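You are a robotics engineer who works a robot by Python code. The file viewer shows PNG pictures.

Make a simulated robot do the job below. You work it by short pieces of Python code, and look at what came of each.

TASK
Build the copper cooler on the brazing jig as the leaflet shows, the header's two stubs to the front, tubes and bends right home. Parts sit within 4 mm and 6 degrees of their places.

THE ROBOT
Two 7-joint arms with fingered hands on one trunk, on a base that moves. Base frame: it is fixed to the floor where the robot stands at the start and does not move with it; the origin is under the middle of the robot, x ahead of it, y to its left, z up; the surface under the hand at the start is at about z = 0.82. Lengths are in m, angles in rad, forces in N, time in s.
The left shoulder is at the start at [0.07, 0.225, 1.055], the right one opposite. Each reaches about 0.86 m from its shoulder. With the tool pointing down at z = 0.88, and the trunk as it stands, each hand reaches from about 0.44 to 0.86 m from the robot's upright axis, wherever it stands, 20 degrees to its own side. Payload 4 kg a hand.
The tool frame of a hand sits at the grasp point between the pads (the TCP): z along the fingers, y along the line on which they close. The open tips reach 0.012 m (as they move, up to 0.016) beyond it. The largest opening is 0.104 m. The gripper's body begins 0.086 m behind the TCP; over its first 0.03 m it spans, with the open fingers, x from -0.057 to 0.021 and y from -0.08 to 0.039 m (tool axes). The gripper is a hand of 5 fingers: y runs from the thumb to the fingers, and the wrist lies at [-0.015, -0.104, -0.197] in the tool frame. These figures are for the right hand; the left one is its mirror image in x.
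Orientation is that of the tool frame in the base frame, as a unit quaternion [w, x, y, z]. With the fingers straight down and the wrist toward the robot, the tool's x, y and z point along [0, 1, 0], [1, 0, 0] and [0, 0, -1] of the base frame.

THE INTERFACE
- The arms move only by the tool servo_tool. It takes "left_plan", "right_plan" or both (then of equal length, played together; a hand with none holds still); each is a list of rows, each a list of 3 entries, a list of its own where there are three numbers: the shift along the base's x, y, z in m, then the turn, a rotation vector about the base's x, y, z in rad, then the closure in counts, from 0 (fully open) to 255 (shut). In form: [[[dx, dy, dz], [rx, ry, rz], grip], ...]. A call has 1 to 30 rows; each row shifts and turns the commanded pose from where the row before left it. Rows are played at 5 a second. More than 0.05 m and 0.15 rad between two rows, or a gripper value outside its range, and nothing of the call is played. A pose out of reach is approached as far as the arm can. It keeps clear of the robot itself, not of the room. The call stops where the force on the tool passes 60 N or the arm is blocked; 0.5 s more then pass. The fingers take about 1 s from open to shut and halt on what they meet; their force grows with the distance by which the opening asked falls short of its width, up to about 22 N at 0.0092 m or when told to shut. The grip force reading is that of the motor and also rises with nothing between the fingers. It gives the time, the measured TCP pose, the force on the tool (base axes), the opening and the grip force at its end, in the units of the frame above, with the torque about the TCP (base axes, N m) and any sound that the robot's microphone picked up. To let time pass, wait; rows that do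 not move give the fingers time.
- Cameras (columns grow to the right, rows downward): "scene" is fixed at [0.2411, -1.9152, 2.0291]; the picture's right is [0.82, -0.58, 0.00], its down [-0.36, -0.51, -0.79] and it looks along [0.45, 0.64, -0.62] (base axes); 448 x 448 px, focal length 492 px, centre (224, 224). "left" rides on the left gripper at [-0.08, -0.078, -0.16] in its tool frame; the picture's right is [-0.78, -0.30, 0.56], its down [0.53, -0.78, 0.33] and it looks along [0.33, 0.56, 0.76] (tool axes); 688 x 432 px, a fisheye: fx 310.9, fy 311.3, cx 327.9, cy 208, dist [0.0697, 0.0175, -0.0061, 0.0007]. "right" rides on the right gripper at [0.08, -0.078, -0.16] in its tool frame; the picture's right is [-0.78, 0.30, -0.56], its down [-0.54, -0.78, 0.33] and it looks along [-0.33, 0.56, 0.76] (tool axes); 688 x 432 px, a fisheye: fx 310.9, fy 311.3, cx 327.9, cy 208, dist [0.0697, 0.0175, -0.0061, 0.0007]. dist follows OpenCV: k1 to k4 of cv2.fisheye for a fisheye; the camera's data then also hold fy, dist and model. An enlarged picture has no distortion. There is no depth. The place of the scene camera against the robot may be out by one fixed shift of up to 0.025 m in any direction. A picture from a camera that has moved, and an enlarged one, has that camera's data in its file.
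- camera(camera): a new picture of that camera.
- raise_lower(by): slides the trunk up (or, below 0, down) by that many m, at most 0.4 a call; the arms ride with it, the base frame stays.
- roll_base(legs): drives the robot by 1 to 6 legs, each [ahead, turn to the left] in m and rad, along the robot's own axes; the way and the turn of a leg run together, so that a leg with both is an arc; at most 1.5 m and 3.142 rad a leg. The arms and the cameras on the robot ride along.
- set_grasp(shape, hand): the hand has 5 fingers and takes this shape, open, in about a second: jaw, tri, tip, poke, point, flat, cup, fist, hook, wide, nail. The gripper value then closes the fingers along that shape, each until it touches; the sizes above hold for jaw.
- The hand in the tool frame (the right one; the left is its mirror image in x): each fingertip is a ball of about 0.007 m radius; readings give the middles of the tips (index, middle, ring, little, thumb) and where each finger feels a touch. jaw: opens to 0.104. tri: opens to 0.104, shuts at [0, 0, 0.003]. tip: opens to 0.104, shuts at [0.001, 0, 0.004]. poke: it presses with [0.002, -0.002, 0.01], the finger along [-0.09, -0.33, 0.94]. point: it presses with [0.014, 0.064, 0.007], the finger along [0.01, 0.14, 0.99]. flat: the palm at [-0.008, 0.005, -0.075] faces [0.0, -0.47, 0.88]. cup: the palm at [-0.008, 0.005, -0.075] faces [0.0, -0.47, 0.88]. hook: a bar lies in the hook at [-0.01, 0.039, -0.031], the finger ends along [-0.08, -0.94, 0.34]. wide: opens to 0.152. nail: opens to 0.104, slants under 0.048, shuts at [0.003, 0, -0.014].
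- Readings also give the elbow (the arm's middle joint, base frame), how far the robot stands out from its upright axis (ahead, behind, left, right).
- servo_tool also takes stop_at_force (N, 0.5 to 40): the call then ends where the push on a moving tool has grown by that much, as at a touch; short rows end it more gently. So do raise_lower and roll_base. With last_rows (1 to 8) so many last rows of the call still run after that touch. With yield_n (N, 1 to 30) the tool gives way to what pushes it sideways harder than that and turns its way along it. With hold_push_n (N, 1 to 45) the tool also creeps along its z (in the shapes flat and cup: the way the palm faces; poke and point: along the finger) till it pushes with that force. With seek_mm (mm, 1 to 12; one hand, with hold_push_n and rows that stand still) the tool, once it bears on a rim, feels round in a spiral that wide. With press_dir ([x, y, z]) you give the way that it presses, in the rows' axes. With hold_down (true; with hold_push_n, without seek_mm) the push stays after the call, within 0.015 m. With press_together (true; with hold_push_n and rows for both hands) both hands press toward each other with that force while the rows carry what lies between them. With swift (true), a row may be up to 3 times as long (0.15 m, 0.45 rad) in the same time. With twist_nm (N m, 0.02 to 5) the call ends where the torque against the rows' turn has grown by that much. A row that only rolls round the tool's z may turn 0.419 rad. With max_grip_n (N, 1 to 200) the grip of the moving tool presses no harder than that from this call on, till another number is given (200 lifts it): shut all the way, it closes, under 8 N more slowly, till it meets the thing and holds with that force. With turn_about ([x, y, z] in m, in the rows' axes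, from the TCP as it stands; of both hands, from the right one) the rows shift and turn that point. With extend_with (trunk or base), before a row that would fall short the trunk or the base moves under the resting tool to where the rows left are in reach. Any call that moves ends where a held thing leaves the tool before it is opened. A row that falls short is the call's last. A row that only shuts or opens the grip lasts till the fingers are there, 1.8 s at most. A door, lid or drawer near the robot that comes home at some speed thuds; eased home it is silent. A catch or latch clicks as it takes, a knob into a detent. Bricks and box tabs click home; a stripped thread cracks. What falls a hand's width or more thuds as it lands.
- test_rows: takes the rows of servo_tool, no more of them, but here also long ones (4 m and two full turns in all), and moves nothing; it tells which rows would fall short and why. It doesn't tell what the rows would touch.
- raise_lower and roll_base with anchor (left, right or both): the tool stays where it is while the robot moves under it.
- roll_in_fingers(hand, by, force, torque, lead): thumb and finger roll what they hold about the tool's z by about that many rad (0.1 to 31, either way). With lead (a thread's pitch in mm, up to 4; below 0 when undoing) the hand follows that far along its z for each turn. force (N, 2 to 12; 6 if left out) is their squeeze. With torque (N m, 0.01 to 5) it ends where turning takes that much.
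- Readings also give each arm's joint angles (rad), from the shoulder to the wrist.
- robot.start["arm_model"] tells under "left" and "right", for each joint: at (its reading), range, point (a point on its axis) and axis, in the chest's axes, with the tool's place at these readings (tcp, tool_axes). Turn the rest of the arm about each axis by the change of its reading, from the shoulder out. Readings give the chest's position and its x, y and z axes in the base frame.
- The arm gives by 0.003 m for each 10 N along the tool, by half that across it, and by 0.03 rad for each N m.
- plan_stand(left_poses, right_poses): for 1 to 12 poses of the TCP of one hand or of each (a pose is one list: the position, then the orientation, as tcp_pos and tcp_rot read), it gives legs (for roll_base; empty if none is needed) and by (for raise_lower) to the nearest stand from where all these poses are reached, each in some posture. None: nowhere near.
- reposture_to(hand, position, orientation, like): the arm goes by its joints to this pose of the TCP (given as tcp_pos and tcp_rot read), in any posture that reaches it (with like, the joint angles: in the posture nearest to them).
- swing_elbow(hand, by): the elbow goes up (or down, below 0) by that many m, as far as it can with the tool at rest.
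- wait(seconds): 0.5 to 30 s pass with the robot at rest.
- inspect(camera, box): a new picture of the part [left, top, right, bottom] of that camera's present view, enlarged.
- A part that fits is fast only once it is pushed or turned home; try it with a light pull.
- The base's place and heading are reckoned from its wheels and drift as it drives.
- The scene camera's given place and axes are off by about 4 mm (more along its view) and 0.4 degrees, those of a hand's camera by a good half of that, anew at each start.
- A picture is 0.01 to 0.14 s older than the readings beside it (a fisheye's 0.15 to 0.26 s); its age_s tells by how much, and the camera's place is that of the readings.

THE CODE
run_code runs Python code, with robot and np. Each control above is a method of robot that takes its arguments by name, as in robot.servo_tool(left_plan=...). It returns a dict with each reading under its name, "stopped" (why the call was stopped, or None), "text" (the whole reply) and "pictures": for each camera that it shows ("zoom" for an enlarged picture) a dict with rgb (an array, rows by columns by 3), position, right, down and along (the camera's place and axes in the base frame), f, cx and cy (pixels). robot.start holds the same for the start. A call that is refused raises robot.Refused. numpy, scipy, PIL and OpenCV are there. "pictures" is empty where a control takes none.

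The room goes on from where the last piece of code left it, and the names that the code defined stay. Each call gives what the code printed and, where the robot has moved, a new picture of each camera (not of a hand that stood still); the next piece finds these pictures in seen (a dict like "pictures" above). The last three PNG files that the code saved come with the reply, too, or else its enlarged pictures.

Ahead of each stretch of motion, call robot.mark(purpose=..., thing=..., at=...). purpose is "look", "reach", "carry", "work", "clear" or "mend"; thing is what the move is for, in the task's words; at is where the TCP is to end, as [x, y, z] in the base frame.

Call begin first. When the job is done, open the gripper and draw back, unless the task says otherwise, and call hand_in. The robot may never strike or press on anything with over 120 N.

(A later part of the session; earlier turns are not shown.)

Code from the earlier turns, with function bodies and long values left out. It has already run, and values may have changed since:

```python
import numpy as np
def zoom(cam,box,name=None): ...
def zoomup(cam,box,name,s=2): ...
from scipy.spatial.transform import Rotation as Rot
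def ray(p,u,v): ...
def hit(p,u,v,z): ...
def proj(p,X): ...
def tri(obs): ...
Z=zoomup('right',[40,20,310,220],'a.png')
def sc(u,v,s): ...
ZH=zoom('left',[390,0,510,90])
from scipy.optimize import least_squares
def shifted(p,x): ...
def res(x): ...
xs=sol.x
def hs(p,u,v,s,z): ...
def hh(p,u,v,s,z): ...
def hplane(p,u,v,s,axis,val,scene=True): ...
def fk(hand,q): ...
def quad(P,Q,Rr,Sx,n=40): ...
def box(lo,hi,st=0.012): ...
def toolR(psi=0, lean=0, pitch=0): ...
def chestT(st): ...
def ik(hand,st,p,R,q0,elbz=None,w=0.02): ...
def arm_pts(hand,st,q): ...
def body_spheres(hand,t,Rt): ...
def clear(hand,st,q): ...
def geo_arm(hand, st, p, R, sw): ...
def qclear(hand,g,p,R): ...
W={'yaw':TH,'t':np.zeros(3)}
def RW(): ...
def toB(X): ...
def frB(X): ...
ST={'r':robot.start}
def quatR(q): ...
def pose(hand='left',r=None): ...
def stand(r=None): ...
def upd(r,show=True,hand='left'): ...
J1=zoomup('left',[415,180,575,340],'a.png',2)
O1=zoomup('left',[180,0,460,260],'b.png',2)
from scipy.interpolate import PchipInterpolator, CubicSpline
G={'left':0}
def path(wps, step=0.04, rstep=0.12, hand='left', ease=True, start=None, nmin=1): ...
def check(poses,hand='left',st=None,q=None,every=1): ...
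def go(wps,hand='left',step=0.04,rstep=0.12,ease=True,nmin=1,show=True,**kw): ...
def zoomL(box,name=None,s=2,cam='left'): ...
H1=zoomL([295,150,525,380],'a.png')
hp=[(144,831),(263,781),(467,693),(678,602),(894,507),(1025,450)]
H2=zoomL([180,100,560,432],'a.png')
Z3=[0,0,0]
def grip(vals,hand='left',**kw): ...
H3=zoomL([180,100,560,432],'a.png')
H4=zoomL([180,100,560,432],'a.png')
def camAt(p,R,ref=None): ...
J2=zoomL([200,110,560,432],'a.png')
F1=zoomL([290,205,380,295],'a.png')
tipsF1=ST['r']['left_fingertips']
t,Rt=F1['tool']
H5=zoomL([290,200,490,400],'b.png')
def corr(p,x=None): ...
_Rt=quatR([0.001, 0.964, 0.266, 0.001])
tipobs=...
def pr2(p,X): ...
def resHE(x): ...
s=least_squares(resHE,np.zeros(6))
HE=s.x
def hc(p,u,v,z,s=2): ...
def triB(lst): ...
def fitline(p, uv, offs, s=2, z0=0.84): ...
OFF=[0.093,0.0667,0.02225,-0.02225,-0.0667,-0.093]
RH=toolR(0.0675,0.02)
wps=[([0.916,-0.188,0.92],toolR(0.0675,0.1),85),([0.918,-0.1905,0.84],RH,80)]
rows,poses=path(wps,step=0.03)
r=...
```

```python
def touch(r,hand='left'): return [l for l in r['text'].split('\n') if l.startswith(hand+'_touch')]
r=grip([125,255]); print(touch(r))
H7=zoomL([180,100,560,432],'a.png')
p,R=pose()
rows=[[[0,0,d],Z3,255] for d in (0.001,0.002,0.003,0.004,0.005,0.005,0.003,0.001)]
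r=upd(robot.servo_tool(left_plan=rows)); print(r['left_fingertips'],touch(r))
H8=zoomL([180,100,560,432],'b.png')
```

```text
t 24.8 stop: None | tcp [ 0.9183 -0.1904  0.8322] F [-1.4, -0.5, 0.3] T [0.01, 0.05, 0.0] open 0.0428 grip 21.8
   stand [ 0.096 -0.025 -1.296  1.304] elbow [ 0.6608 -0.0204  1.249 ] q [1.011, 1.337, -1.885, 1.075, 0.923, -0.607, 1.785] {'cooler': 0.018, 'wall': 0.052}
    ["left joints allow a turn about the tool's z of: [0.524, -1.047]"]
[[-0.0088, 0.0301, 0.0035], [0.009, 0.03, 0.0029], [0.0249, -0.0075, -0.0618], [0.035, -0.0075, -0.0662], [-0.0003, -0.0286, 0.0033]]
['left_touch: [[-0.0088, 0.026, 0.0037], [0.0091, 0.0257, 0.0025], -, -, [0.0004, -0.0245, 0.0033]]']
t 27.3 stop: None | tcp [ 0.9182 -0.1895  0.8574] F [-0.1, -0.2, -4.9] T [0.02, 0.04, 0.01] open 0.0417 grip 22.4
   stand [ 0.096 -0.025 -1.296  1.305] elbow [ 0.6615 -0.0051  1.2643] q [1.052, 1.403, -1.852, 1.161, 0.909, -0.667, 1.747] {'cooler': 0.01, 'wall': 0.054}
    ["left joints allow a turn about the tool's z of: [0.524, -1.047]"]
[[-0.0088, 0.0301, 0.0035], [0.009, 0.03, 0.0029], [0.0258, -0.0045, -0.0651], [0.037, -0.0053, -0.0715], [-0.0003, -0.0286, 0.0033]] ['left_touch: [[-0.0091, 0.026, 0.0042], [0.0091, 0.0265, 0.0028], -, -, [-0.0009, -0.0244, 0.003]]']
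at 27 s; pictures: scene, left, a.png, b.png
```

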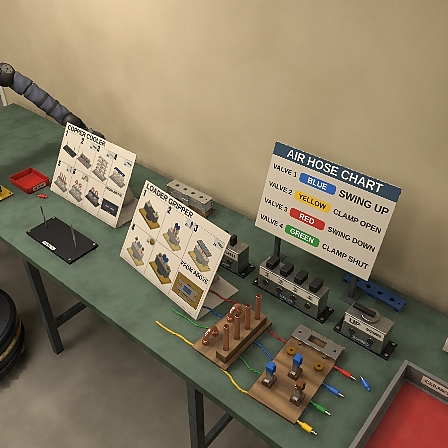

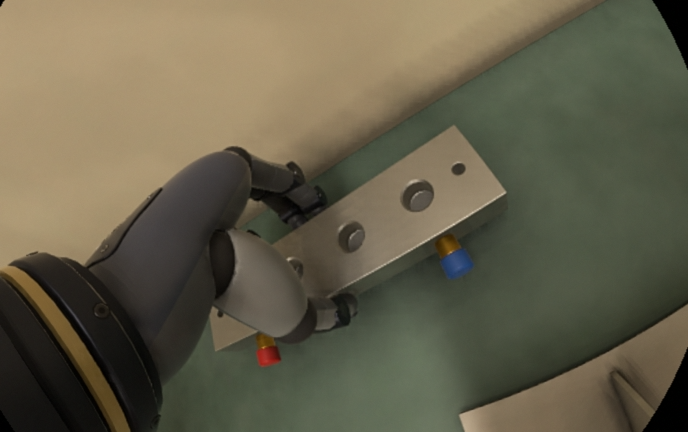

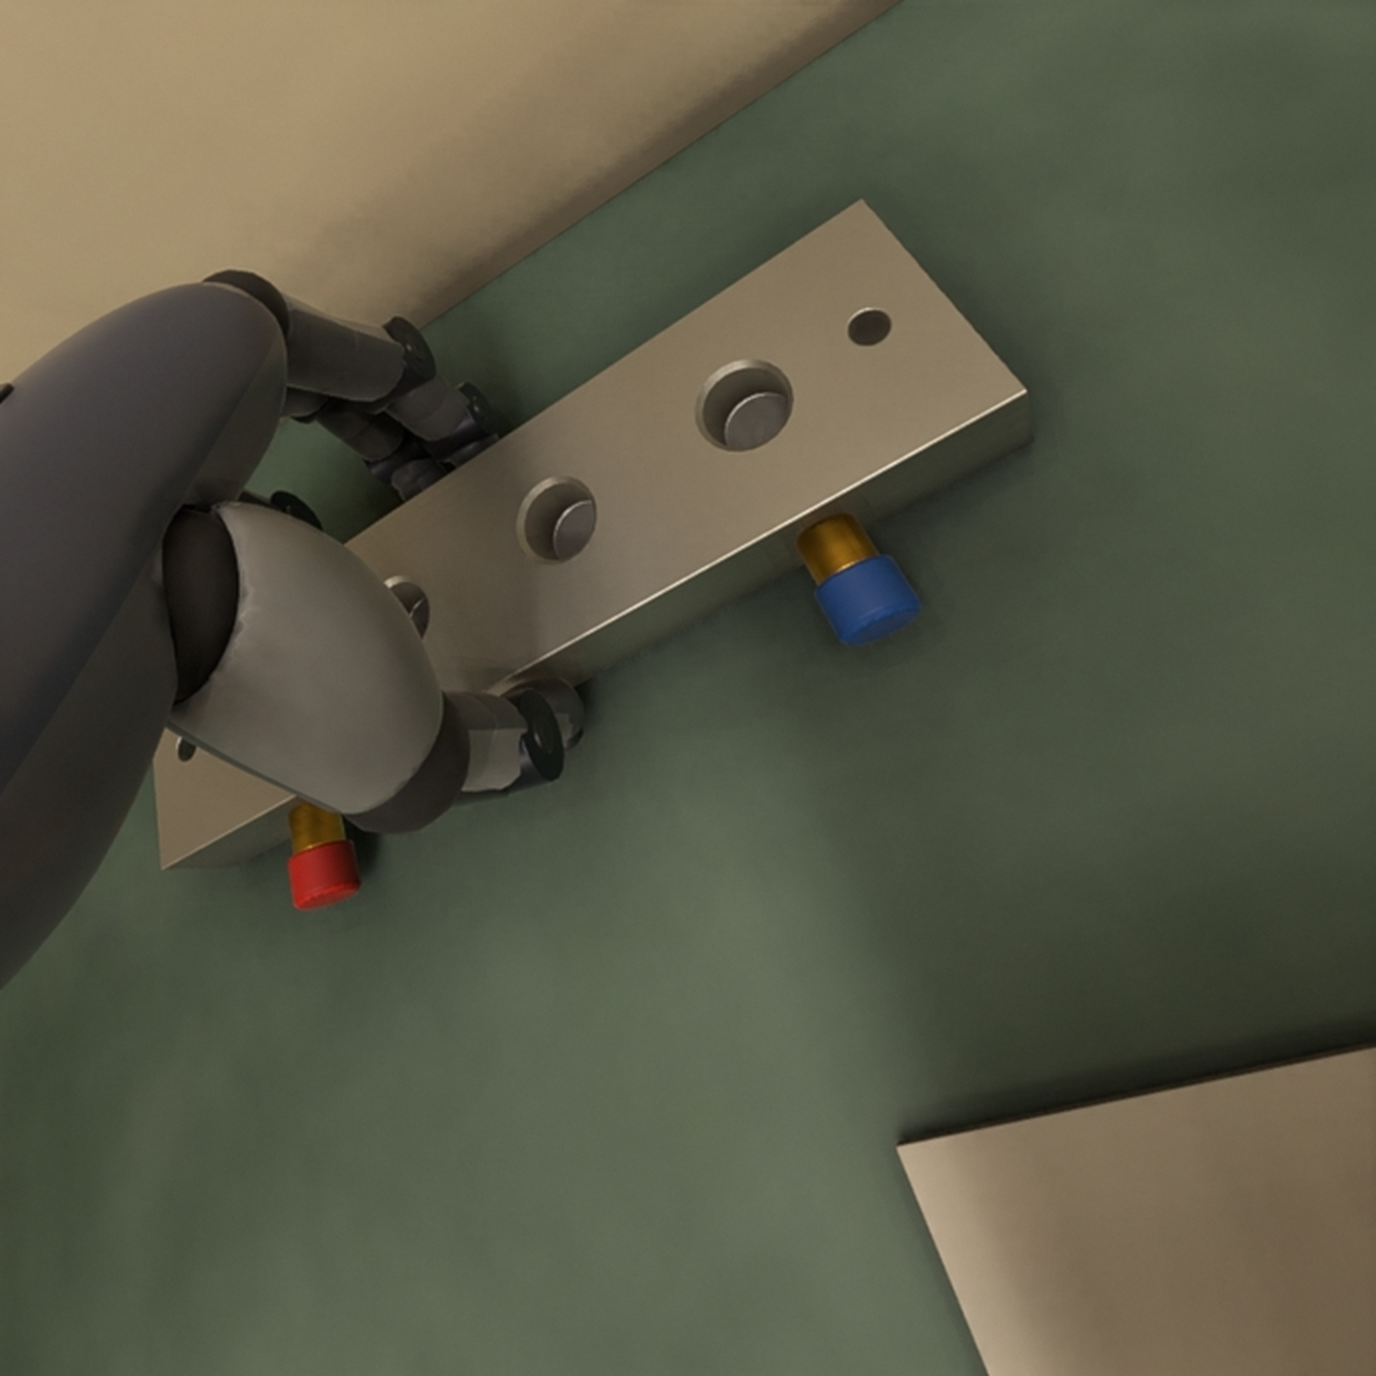

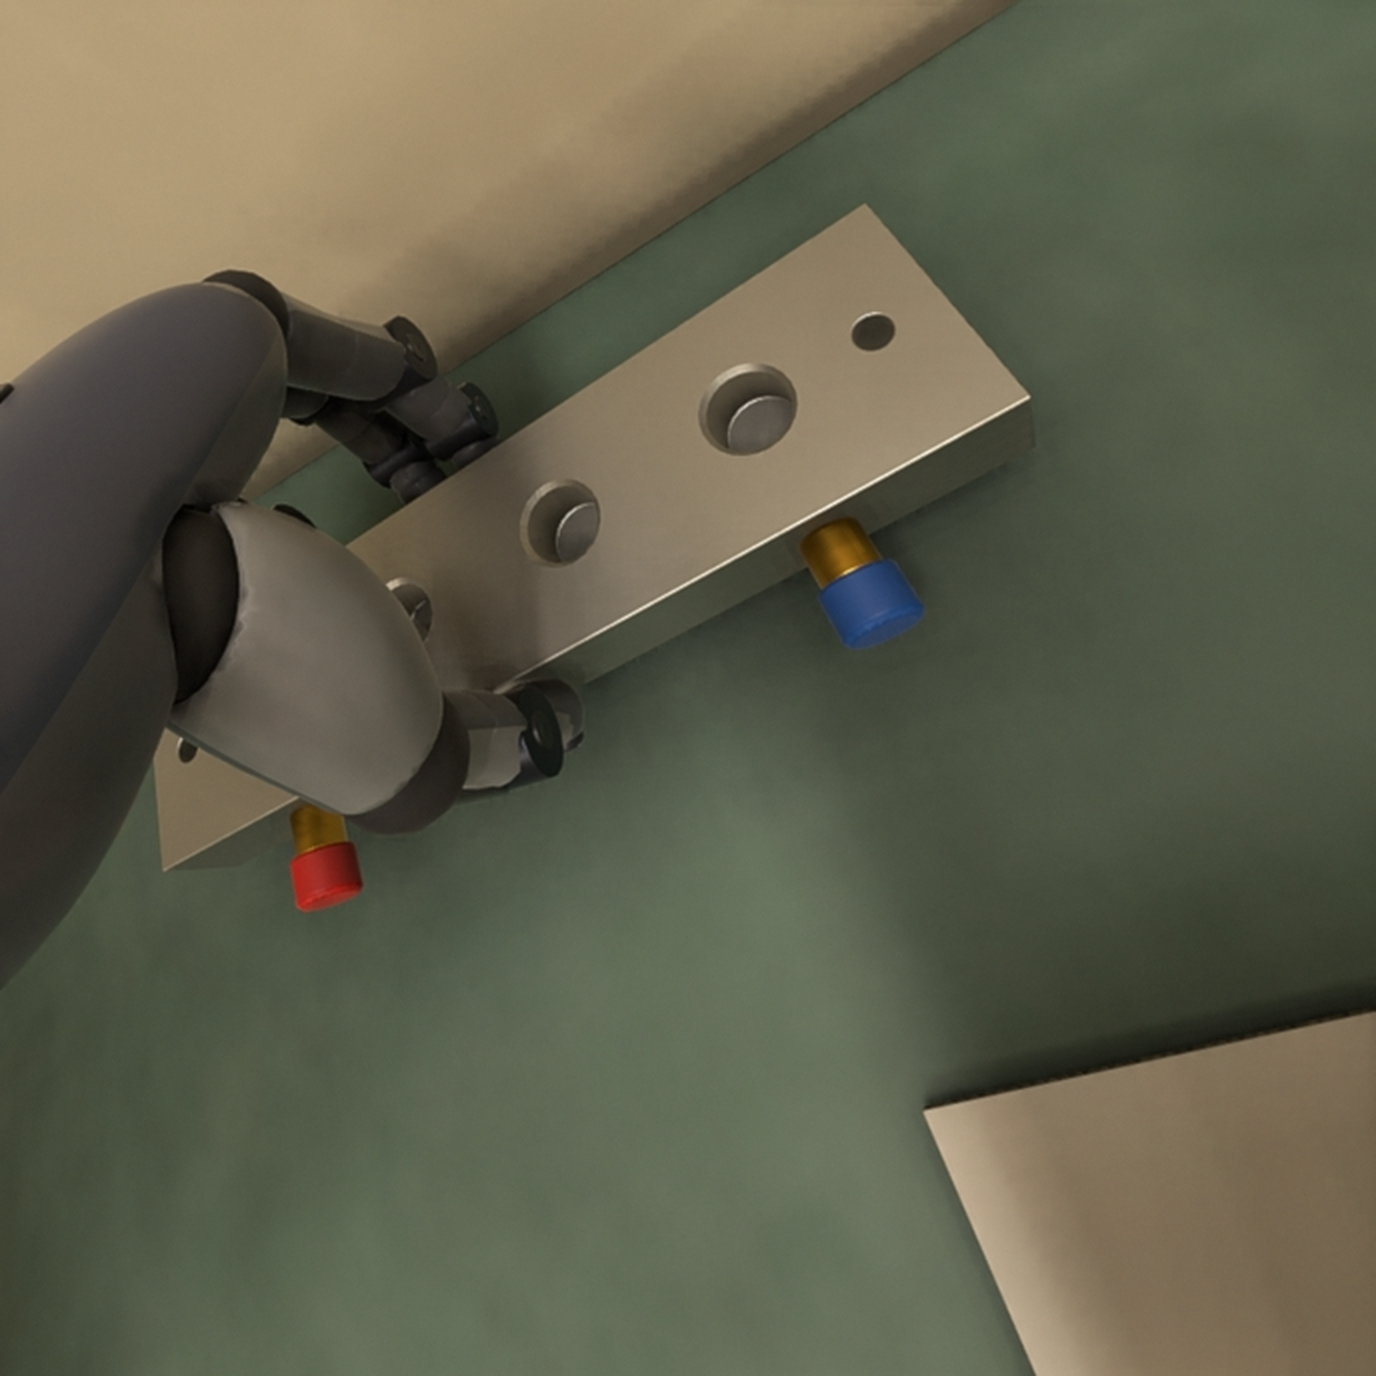

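```python
def path(wps,step=0.04,rstep=0.12,hand='left',ease=True,start=None,nmin=1):
    p0,R0_=start or pose(hand); P=[p0]+[np.array(w[0],float) for w in wps]; Rs=[R0_]+[w[1] for w in wps]; g=[G[hand]]+[w[2] for w in wps]
    rv=[np.zeros(3)]+[Rot.from_matrix(Rk@R0_.T).as_rotvec() for Rk in Rs[1:]]
    d=[max(np.linalg.norm(P[i+1]-P[i])/step,Rot.from_matrix(Rs[i+1]@Rs[i].T).magnitude()/rstep,1e-3) for i in range(len(wps))]
    s=np.r_[0,np.cumsum(d)]
    f=PchipInterpolator(s,np.c_[np.array(P),np.array(rv),g])
    k=int(ease)   # rows of ramp at each end
    n=max(nmin,int(np.ceil(s[-1]))+(k if s[-1]>2 else 0))
    while True:
        i=np.arange(n); w=np.minimum(1,np.minimum(i+1,n-i)/(k+1.)); u=np.cumsum(w)/w.sum()
        Y=f(u*s[-1]); rows=[]; poses=[]; pp,Rp=p0,R0_
        for y in Y:
            Rk=Rot.from_rotvec(y[3:6]).as_matrix()@R0_
            rows.append([list(map(float,RW()@(y[:3]-pp))),list(map(float,RW()@Rot.from_matrix(Rk@Rp.T).as_rotvec())),int(round(np.clip(y[6],0,255)))]); pp,Rp=y[:3],Rk; poses.append((pp,Rp))
        if max(np.linalg.norm(r[0]) for r in rows)<0.0495 and max(np.linalg.norm(r[1]) for r in rows)<0.148: return rows,poses
        n+=1
robot.mark(purpose='carry',thing='header',at=list(frB([0.45,-0.547,0.842])))
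wps=[([0.918,-0.178,0.92],RH,255),([0.905,-0.175,1.03],RH,255)]
rows,poses=path(wps,step=0.018,ease=4); print(np.round([np.linalg.norm(x[0]) for x in rows],3))
r=go(wps,step=0.018,ease=4); print(r['left_fingertips'],touch(r))
H9=zoomL([180,100,560,432],'b.png')
```

```text
[0.004 0.007 0.011 0.014 0.017 0.017 0.017 0.017 0.017 0.018 0.014 0.011 0.007 0.004]
t 30.6 stop: None | tcp [ 0.9054 -0.1759  1.0278] F [-0.8, -0.1, -6.1] T [-0.01, -0.01, -0.01] open 0.0417 grip 21.8
   stand [ 0.096 -0.025 -1.296  1.305] elbow [0.6419 0.0889 1.3168] q [1.237, 1.738, -1.541, 1.539, 0.967, -1.066, 1.433] {'cooler': 0.074, 'wall': 0.066}
    ["left joints allow a turn about the tool's z of: [0.698, -1.745]"]
   err [ 0.4167 -0.8762 -2.2   ] mm [-0.0028  0.0007  0.0007]
[[-0.0088, 0.0301, 0.0035], [0.009, 0.03, 0.0029], [0.0258, -0.0045, -0.0651], [0.037, -0.0053, -0.0715], [-0.0003, -0.0286, 0.0033]] ['left_touch: [[-0.0095, 0.0263, 0.0039], [0.0088, 0.0258, 0.0029], -, -, [-0.0002, -0.0245, 0.0029]]']
at 31 s; pictures: scene, left, b.png
```

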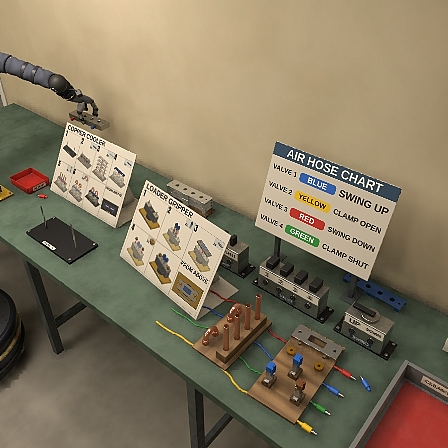

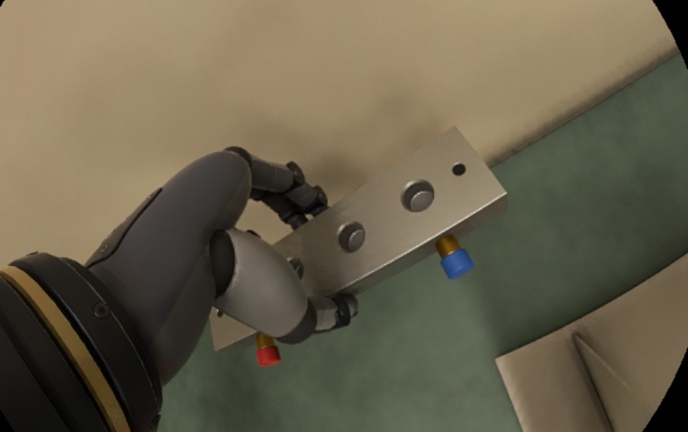

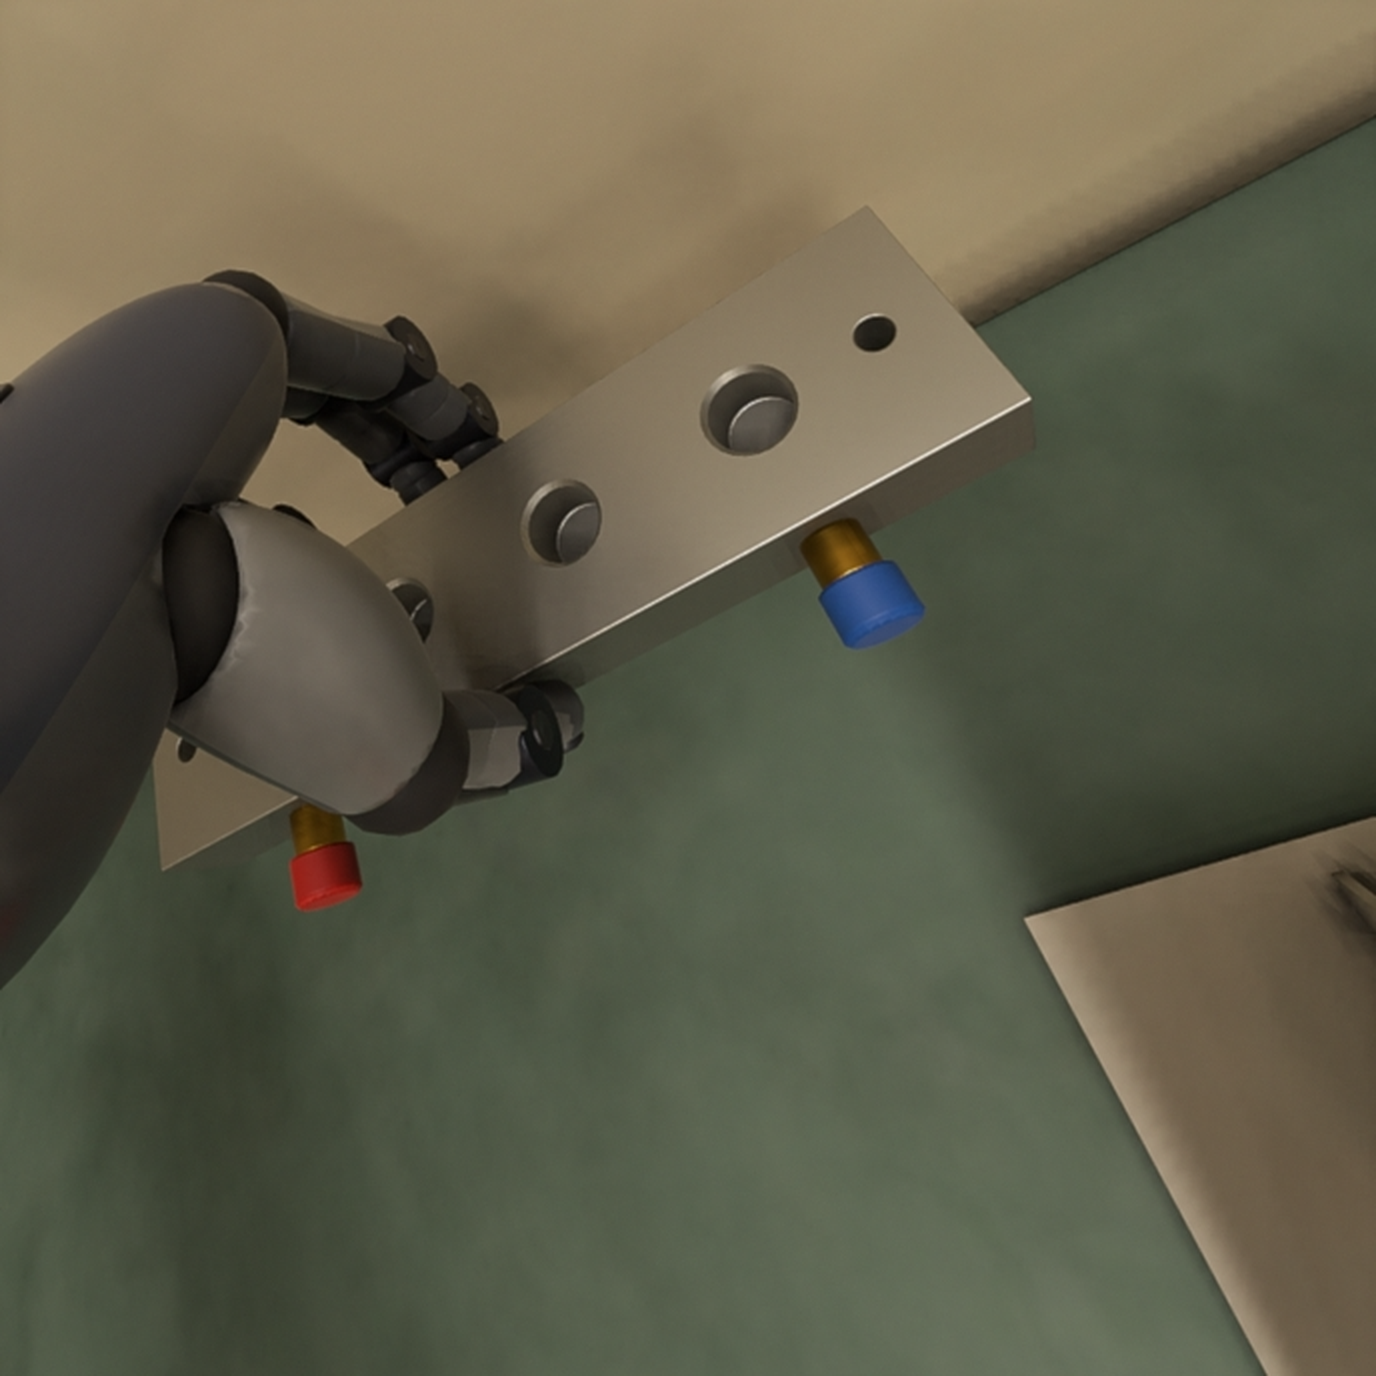

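```python
RJ=toolR(0.01,0.02)
wps=[([0.885,-0.19,1.09],RH,255),([0.82,-0.245,1.14],RH,255),([0.72,-0.345,1.135],RJ,255),([0.585,-0.47,1.06],RJ,255),([0.50,-0.545,0.99],RJ,255)]
rows,poses=path(wps,step=0.026,ease=4); check(poses,every=2); print(len(rows),robot.test_rows(left_plan=rows[:30])['text'])
c=camAt([0.5,-0.545,0.99],RJ); print([np.round(proj(c,frB(X))) for X in ([0.4525,-0.458,0.9355],[0.4543,-0.644,0.9444],[0.4525,-0.458,0.826],[0.4543,-0.644,0.826])])
```

```text
0 [ 0.905 -0.176  1.033] e0.000 elb [0.64 0.09 1.32] [ 1.2  1.7 -1.5  1.5  1.  -1.1  1.4] {}
2 [ 0.898 -0.18   1.06 ] e0.000 elb [0.64 0.09 1.32] [ 1.3  1.8 -1.5  1.6  1.  -1.2  1.4] {}
4 [ 0.881 -0.193  1.097] e0.000 elb [0.64 0.1  1.32] [ 1.3  1.8 -1.4  1.6  1.  -1.3  1.4] {}
6 [ 0.848 -0.221  1.13 ] e0.000 elb [0.64 0.08 1.32] [ 1.4  1.7 -1.3  1.7  1.  -1.5  1.4] {}
8 [ 0.811 -0.253  1.14 ] e0.000 elb [0.65 0.06 1.31] [ 1.4  1.6 -1.3  1.8  1.  -1.6  1.5] {}
10 [ 0.775 -0.289  1.139] e0.000 elb [0.66 0.03 1.31] [ 1.4  1.6 -1.3  1.8  0.9 -1.7  1.6] {}
12 [ 0.738 -0.327  1.137] e0.000 elb [ 0.66 -0.    1.3 ] [ 1.4  1.4 -1.3  1.9  0.9 -1.7  1.7] {}
14 [ 0.703 -0.362  1.132] e0.000 elb [ 0.66 -0.04  1.29] [ 1.4  1.3 -1.3  1.9  0.9 -1.8  1.7] {}
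16 [ 0.667 -0.395  1.117] e0.000 elb [ 0.66 -0.08  1.28] [ 1.4  1.2 -1.3  1.9  0.9 -1.9  1.8] {}
18 [ 0.633 -0.427  1.094] e0.000 elb [ 0.65 -0.12  1.27] [ 1.3  1.1 -1.3  1.8  0.9 -1.9  1.9] {}
20 [ 0.598 -0.458  1.069] e0.000 elb [ 0.63 -0.16  1.26] [ 1.3  0.9 -1.3  1.8  0.8 -1.9  2. ] {}
22 [ 0.565 -0.488  1.046] e0.000 elb [ 0.61 -0.2   1.24] [ 1.3  0.8 -1.4  1.7  0.8 -1.9  2.1] {}
24 [ 0.532 -0.517  1.019] e0.000 elb [ 0.58 -0.23  1.23] [ 1.3  0.7 -1.4  1.5  0.8 -1.9  2.1] {}
26 [ 0.51  -0.537  0.999] e0.000 elb [ 0.56 -0.25  1.22] [ 1.3  0.6 -1.4  1.5  0.8 -1.9  2.1] {}
28 [ 0.5   -0.545  0.99 ] e0.000 elb [ 0.55 -0.26  1.21] [ 1.2  0.5 -1.4  1.4  0.7 -1.8  2.1] {}
29 every row is in reach
left fingertips at the last pose, as now bent (base frame): [[0.654, -0.398, 0.987], [0.649, -0.381, 0.988], [0.61, -0.374, 1.056], [0.607, -0.362, 1.061], [0.595, -0.406, 0.988]]
[array([301., 376.]), array([523., 267.]), array([362., 366.]), array([521., 289.])]
at 31 s; pictures: scene
```

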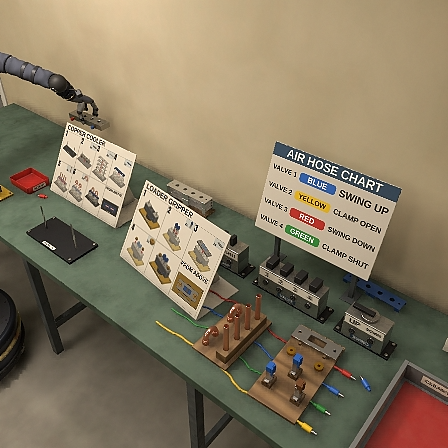

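```python
r=go(wps,step=0.026,ease=4)
J2=zoomL([200,100,560,432],'a.png')
SJ=zoomup('scene',[5,160,105,260],'b.png',3)
```

```text
t 36.8 stop: None | tcp [ 0.5001 -0.5436  0.9906] F [0.1, -1.1, -5.9] T [0.0, 0.0, -0.01] open 0.0405 grip 22.2
   stand [ 0.096 -0.025 -1.296  1.302] elbow [ 0.5535 -0.261   1.2101] q [1.243, 0.522, -1.417, 1.424, 0.742, -1.873, 2.122] {}
    ["left joints allow a turn about the tool's z of: [3.84, -1.571]"]
   err [0.0514 1.3753 0.6   ] mm [ 0.0053 -0.0037 -0.0018]
at 37 s; pictures: scene, left, a.png, b.png
```

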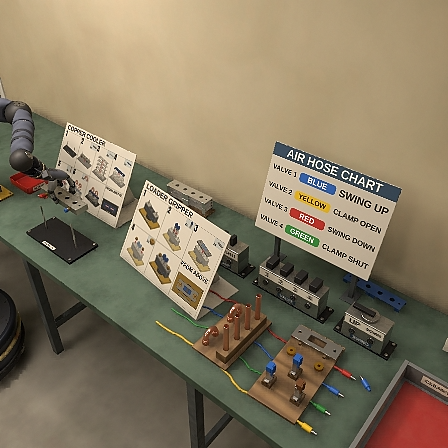

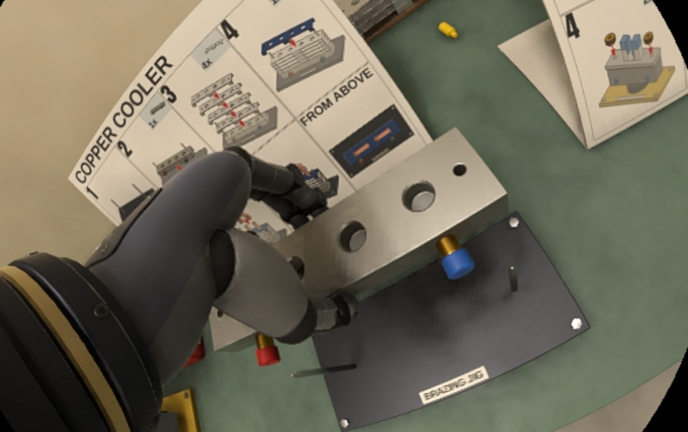

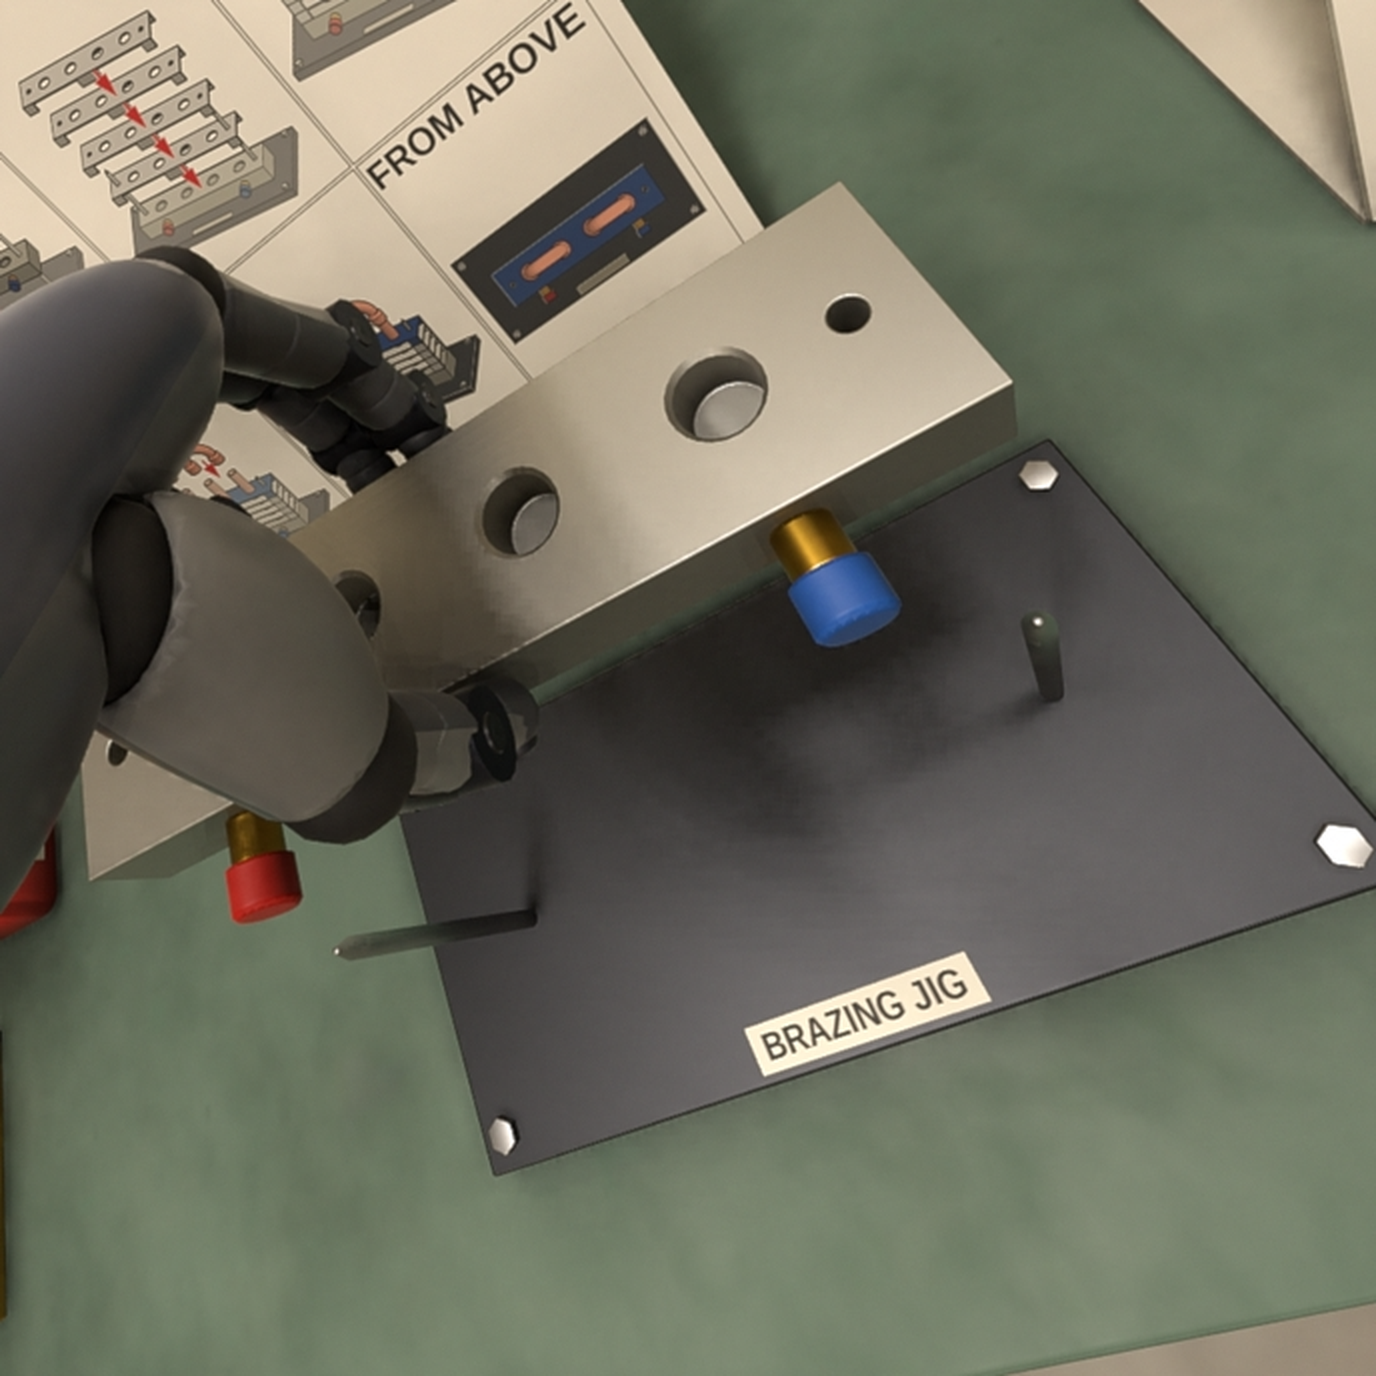

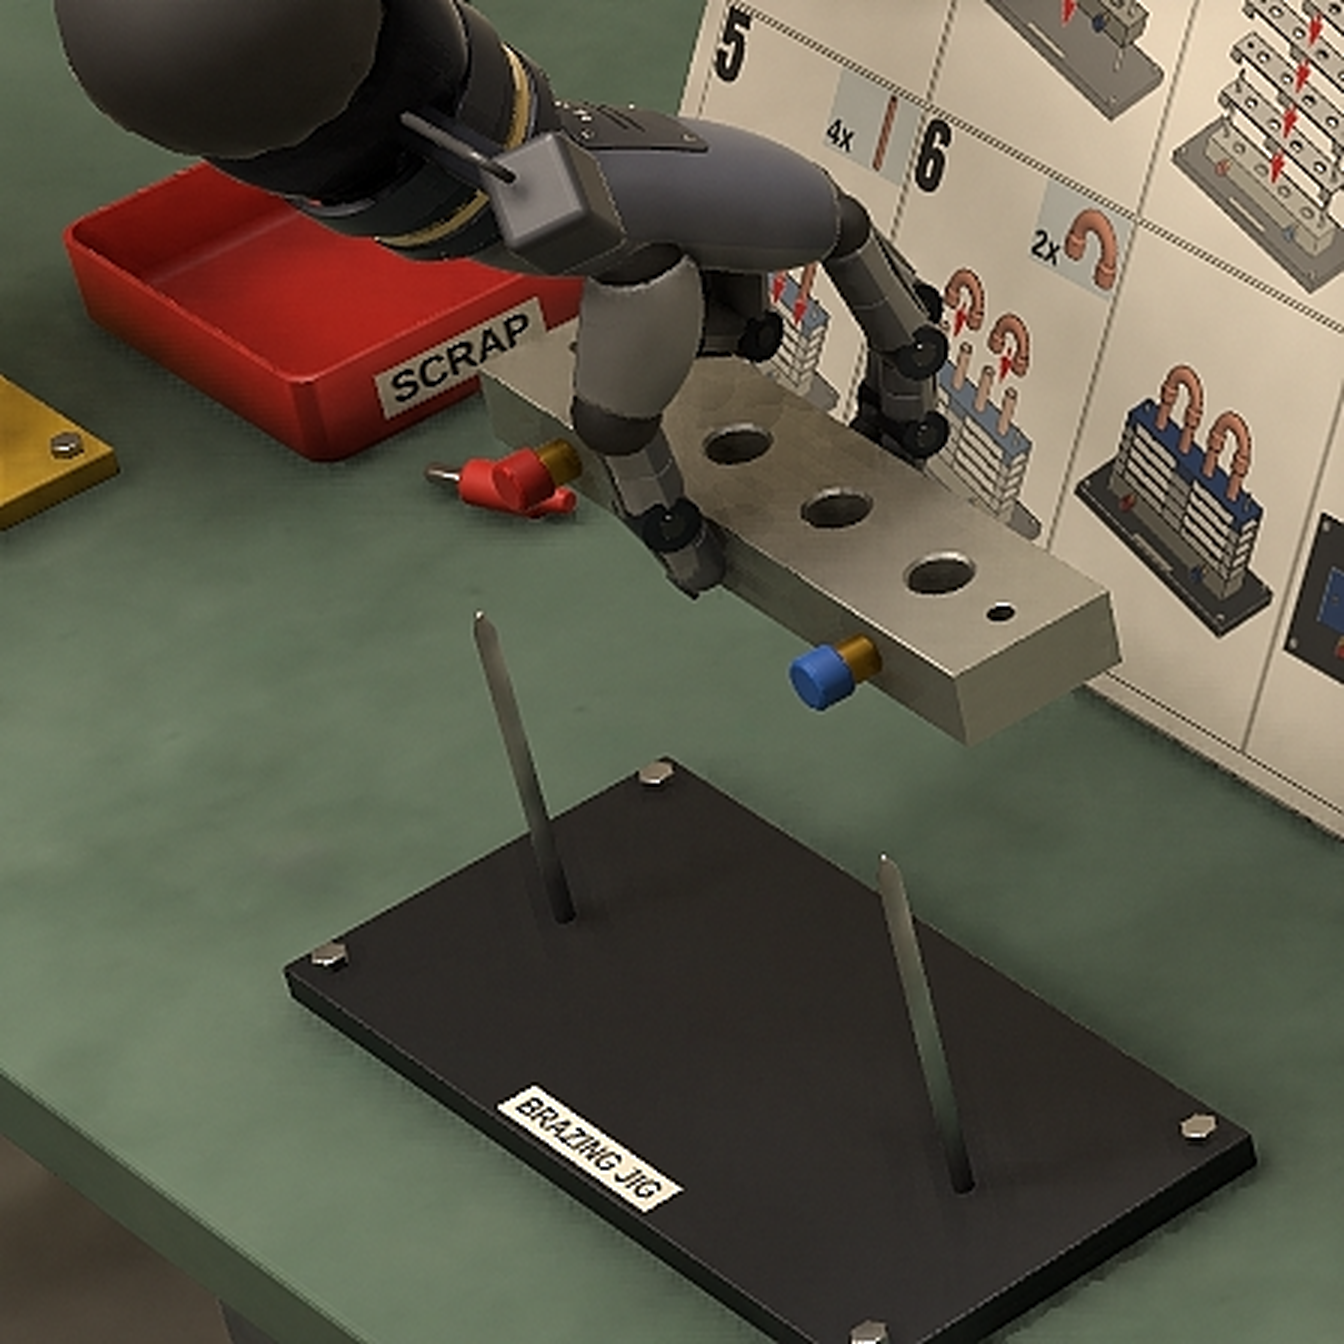

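```python
def inB(p):
    q=dict(p); q['position']=toB(p['position'])
    for k in('right','down','along'): q[k]=RW().T@p[k]
    return q
def prs(p,X,s): return (proj(p,X)+0.5)*s-0.5
JC=np.array([0.45,-0.545])
def jigpts(g):
    da,db,s,zl,zr,zb,zp,pa=g
    return dict(FL=[JC[0]-da+pa,JC[1]+db,zb],BL=[JC[0]+da+pa,JC[1]+db,zb],BR=[JC[0]+da+pa,JC[1]-db,zb],FR=[JC[0]-da+pa,JC[1]-db,zb],
      pL=[JC[0],JC[1]+s,zl],pR=[JC[0],JC[1]-s,zr],pLb=[JC[0],JC[1]+s,zp],pRb=[JC[0],JC[1]-s,zp])
def hdrpts(h,s):
    Lh,Wh,Hh,pt=h
    return dict(hl=[0,s,0],h1=[0,1.5*pt,0],h2=[0,.5*pt,0],h3=[0,-.5*pt,0],h4=[0,-1.5*pt,0],hr=[0,-s,0],cFL=[-Wh,Lh,0],cFR=[-Wh,-Lh,0],cBR=[Wh,-Lh,0],cBL=[Wh,Lh,0],bFR=[-Wh,-Lh,-Hh],bBR=[Wh,-Lh,-Hh],bFL=[-Wh,Lh,-Hh])
imgs=[(inB(Z),2,dict(pL=(539,355),pR=(1327,757),FL=(308,769),BL=(517,491),BR=(1284,861),FR=(1239,1101),pLb=(572,689),pRb=(1180,943)),{},0.003,0.004),
 (inB(corr(SJ)),3,dict(pL=(479,613),pR=(883.5,857),FL=(329,953),BL=(655,771),BR=(1198,1125),FR=(869,1333),pLb=(565,915),pRb=(963,1186)),dict(h2=(738,443),h3=(837,507),h4=(939,572),hr=(1000.5,612),cFR=(955,678),cBR=(1108,588),bFR=(969,745),bBR=(1122,660),cFL=(479,371)),0.005,0.005),
 (inB(corr(J1)),2,dict(pL=(615.5,905),pR=(381.5,220),pLb=(650,938),pRb=(444,345),FL=(929,1036),BL=(473,1083),BR=(242,301),FR=(595,197)),{},0.0012,0.003),
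 (inB(corr(J2)),2,dict(pL=(336.5,951.5),pR=(1038,622),pLb=(531,915),pRb=(1052,691),FL=(502,1136),BR=(1038,475),FR=(1344,845)),dict(h3=(521,511),h4=(716.5,393.5),hr=(848.5,313.5),cBR=(839,181),cFR=(1013,381),cFL=(90,880),bFR=(1017,431)),0.0012,0.003)]
def adj(p,x):  # about the jig centre: planar shift and yaw, then small tilts about the camera
    q=dict(p); Rz=Rot.from_euler('z',x[5]).as_matrix(); c=np.r_[JC,0]
    Rr=Rz@Rot.from_rotvec([x[3],x[4],0]).as_matrix()
    q['position']=Rz@(p['position']-c)+c+x[:3]
    for k in('right','down','along'): q[k]=Rr@p[k]
    return q
def resJ(x):
    g=x[:8];h=x[8:12];hp_=x[12:18];r=[]
    JP=jigpts(g);HP=hdrpts(h,g[2]);Rh=Rot.from_rotvec(hp_[3:]).as_matrix()
    for i,(p,s,jo,ho,sz,sr) in enumerate(imgs):
        xi=x[18+6*i:24+6*i]; q=adj(p,xi)
        for k,uv in jo.items(): r+=list((prs(q,JP[k],s)-uv)/(1.2 if k in('pL','pR') else 2.5))
        for k,uv in ho.items(): r+=list((prs(q,hp_[:3]+Rh@HP[k],s)-uv)/(1.5 if k[0]!='b' else 3))
        r+=list(xi/np.array([.03,.03,sz,sr,sr,.05]))
    return np.array(r)
x0=np.r_[0.056,0.127,0.093,0.937,0.946,0.834,0.83,0,0.107,0.025,0.024,0.0445,0.5,-0.545,1.0,0,0,0,np.zeros(24)]
s=least_squares(resJ,x0,x_scale=0.01); xJ=s.x
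print('jig',xJ[:8],'hdr',xJ[8:12],'pose',xJ[12:18]); print(xJ[18:].reshape(-1,6)); print(np.round(s.fun,1))
print(np.sqrt(np.diag(np.linalg.inv(s.jac.T@s.jac)))[:18])
```

```text
jig [0.0552 0.1255 0.0923 0.9405 0.947  0.8358 0.8325 0.0002] hdr [0.105  0.0248 0.0233 0.0441] pose [ 0.499  -0.5464  1.0026  0.0271 -0.0146 -0.0011]
[[ 0.0056 -0.0036 -0.0013 -0.0022  0.0004 -0.0097]
 [ 0.008   0.0018 -0.0013  0.0012  0.0031 -0.0025]
 [ 0.0013  0.0009  0.0002  0.0006  0.0012 -0.0104]
 [ 0.0007  0.0038  0.     -0.0029  0.0019 -0.0105]]
[-0.2 -0.3 -0.1  0.2  0.2  0.3  0.5  0.2  0.2 -0.2  0.3 -0.4  0.   0.3 -0.7  0.1  0.2 -0.1 -0.4 -0.6  0.1 -0.2  0.4  0.3 -0.3  0.1  0.  -0.2  0.3
  0.4  0.1 -0.1 -0.  -0.6 -0.1  0.3 -0.3 -0.5 -0.7  1.   0.1  0.7  0.4  0.8  0.7  0.4 -0.2 -1.1 -0.1  0.2  0.5  0.4  0.  -0.8 -0.5 -1.8  0.3  0.1
 -0.3  0.2  0.6 -0.1 -0.2 -0.1 -0.2 -0.1 -0.5 -0.8  0.4 -0.1  0.4  0.4  0.2  0.5  0.1  0.2  0.1 -0.   0.   0.   0.2  0.2  0.4 -0.2  0.1 -0.3 -0.1
 -0.3 -0.1  1.6 -0.   0.4 -0.  -0.1  0.3  0.1  0.  -0.  -1.9  0.2 -0.2 -0.4  0.5  0.   0.6 -0.5  0.   0.3  1.3  0.1 -0.4  0.6  0.   0.1  0.  -1.
  0.6 -0.2]
[0.0003 0.0006 0.0005 0.0019 0.0019 0.0023 0.0023 0.0003 0.0006 0.0002 0.0007 0.0003 0.0004 0.0003 0.0017 0.0033 0.0097 0.0021]
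at 37 s; pictures: none, as the robot has not moved
```

```python
GJ=xJ[:8].copy(); HD=xJ[8:12].copy(); JP=jigpts(GJ)
def apply_planar(x):
    # new bench coords = Rz(x5)(old-c)+c+(x0,x1)
    c=np.r_[JC,0]; Rz=Rot.from_euler('z',x[5]).as_matrix(); d=np.array([x[0],x[1],0])
    Rold=RW(); t_new=Rold@(c-Rz.T@(c+d))+W['t']
    W['yaw']-=x[5]; W['t']=t_new
def tool_in(p,x):  # tool pose that goes with picture p (bench axes), after correction x
    t,Rt=p['tool']; f=adj(dict(position=toB(t),right=np.array([1.,0,0]),down=np.array([0,1.,0]),along=np.array([0,0,1.])),x)
    Rr=np.array([f['right'],f['down'],f['along']]).T
    cam0=inB(corr(p)); cam1=adj(cam0,x)
    return cam1['position']+Rr@(toB(t)-cam0['position']),Rr@RW().T@Rt
xi=xJ[36:42]
tt,RT=tool_in(J2,xi); Rh=Rot.from_rotvec(xJ[15:18]).as_matrix()
inhand=(RT.T@(xJ[12:15]-tt),RT.T@Rh); print('header in tool',inhand[0])
def target(c,Rp,inh):
    Rt=Rp@inh[1].T; return np.array(c)-Rt@inh[0],Rt
def rel(tt,RT,c,Rp,inh):
    # the wanted tool pose as a step from the measured one
    p1,R1=target(c,Rp,inh); p,R=pose(); return p+(p1-tt),R1@RT.T@R
apply_planar(xi); print(pose()[0],tt)
ptop=GJ[4]+HD[2]+0.006
p1,R1=rel(tt,RT,[JC[0],JC[1],ptop],np.eye(3),inhand); print(p1,Rot.from_matrix(R1@toolR().T).as_rotvec())
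r=go([(p1+[0.012,0,0.008],R1,255),(p1,R1,255)],step=0.014,ease=2)
J3=zoomL([200,100,560,432],'a.png')
SJ3=zoomup('scene',[5,170,105,270],'b.png',3)
```

```text
header in tool [-0.0058 -0.0014 -0.0123]
[ 0.5008 -0.5404  0.9906] [ 0.5005 -0.5408  0.9902]
[ 0.4516 -0.5393  0.9642] [-0.0419  0.0109 -0.001 ]
t 38.3 stop: None | tcp [ 0.4503 -0.5411  0.9655] F [0.9, -0.2, -5.9] T [0.06, -0.03, -0.01] open 0.0405 grip 21.6
   stand [ 0.102 -0.018 -1.306  1.302] elbow [ 0.5358 -0.2685  1.1911] q [1.182, 0.438, -1.415, 1.431, 0.705, -1.885, 2.224] {}
    ["left joints allow a turn about the tool's z of: [1.92, -1.047]"]
   err [-1.2363 -1.8417  1.3361] mm [ 0.0046 -0.0015 -0.0012]
at 38 s; pictures: scene, left, a.png, b.png
```

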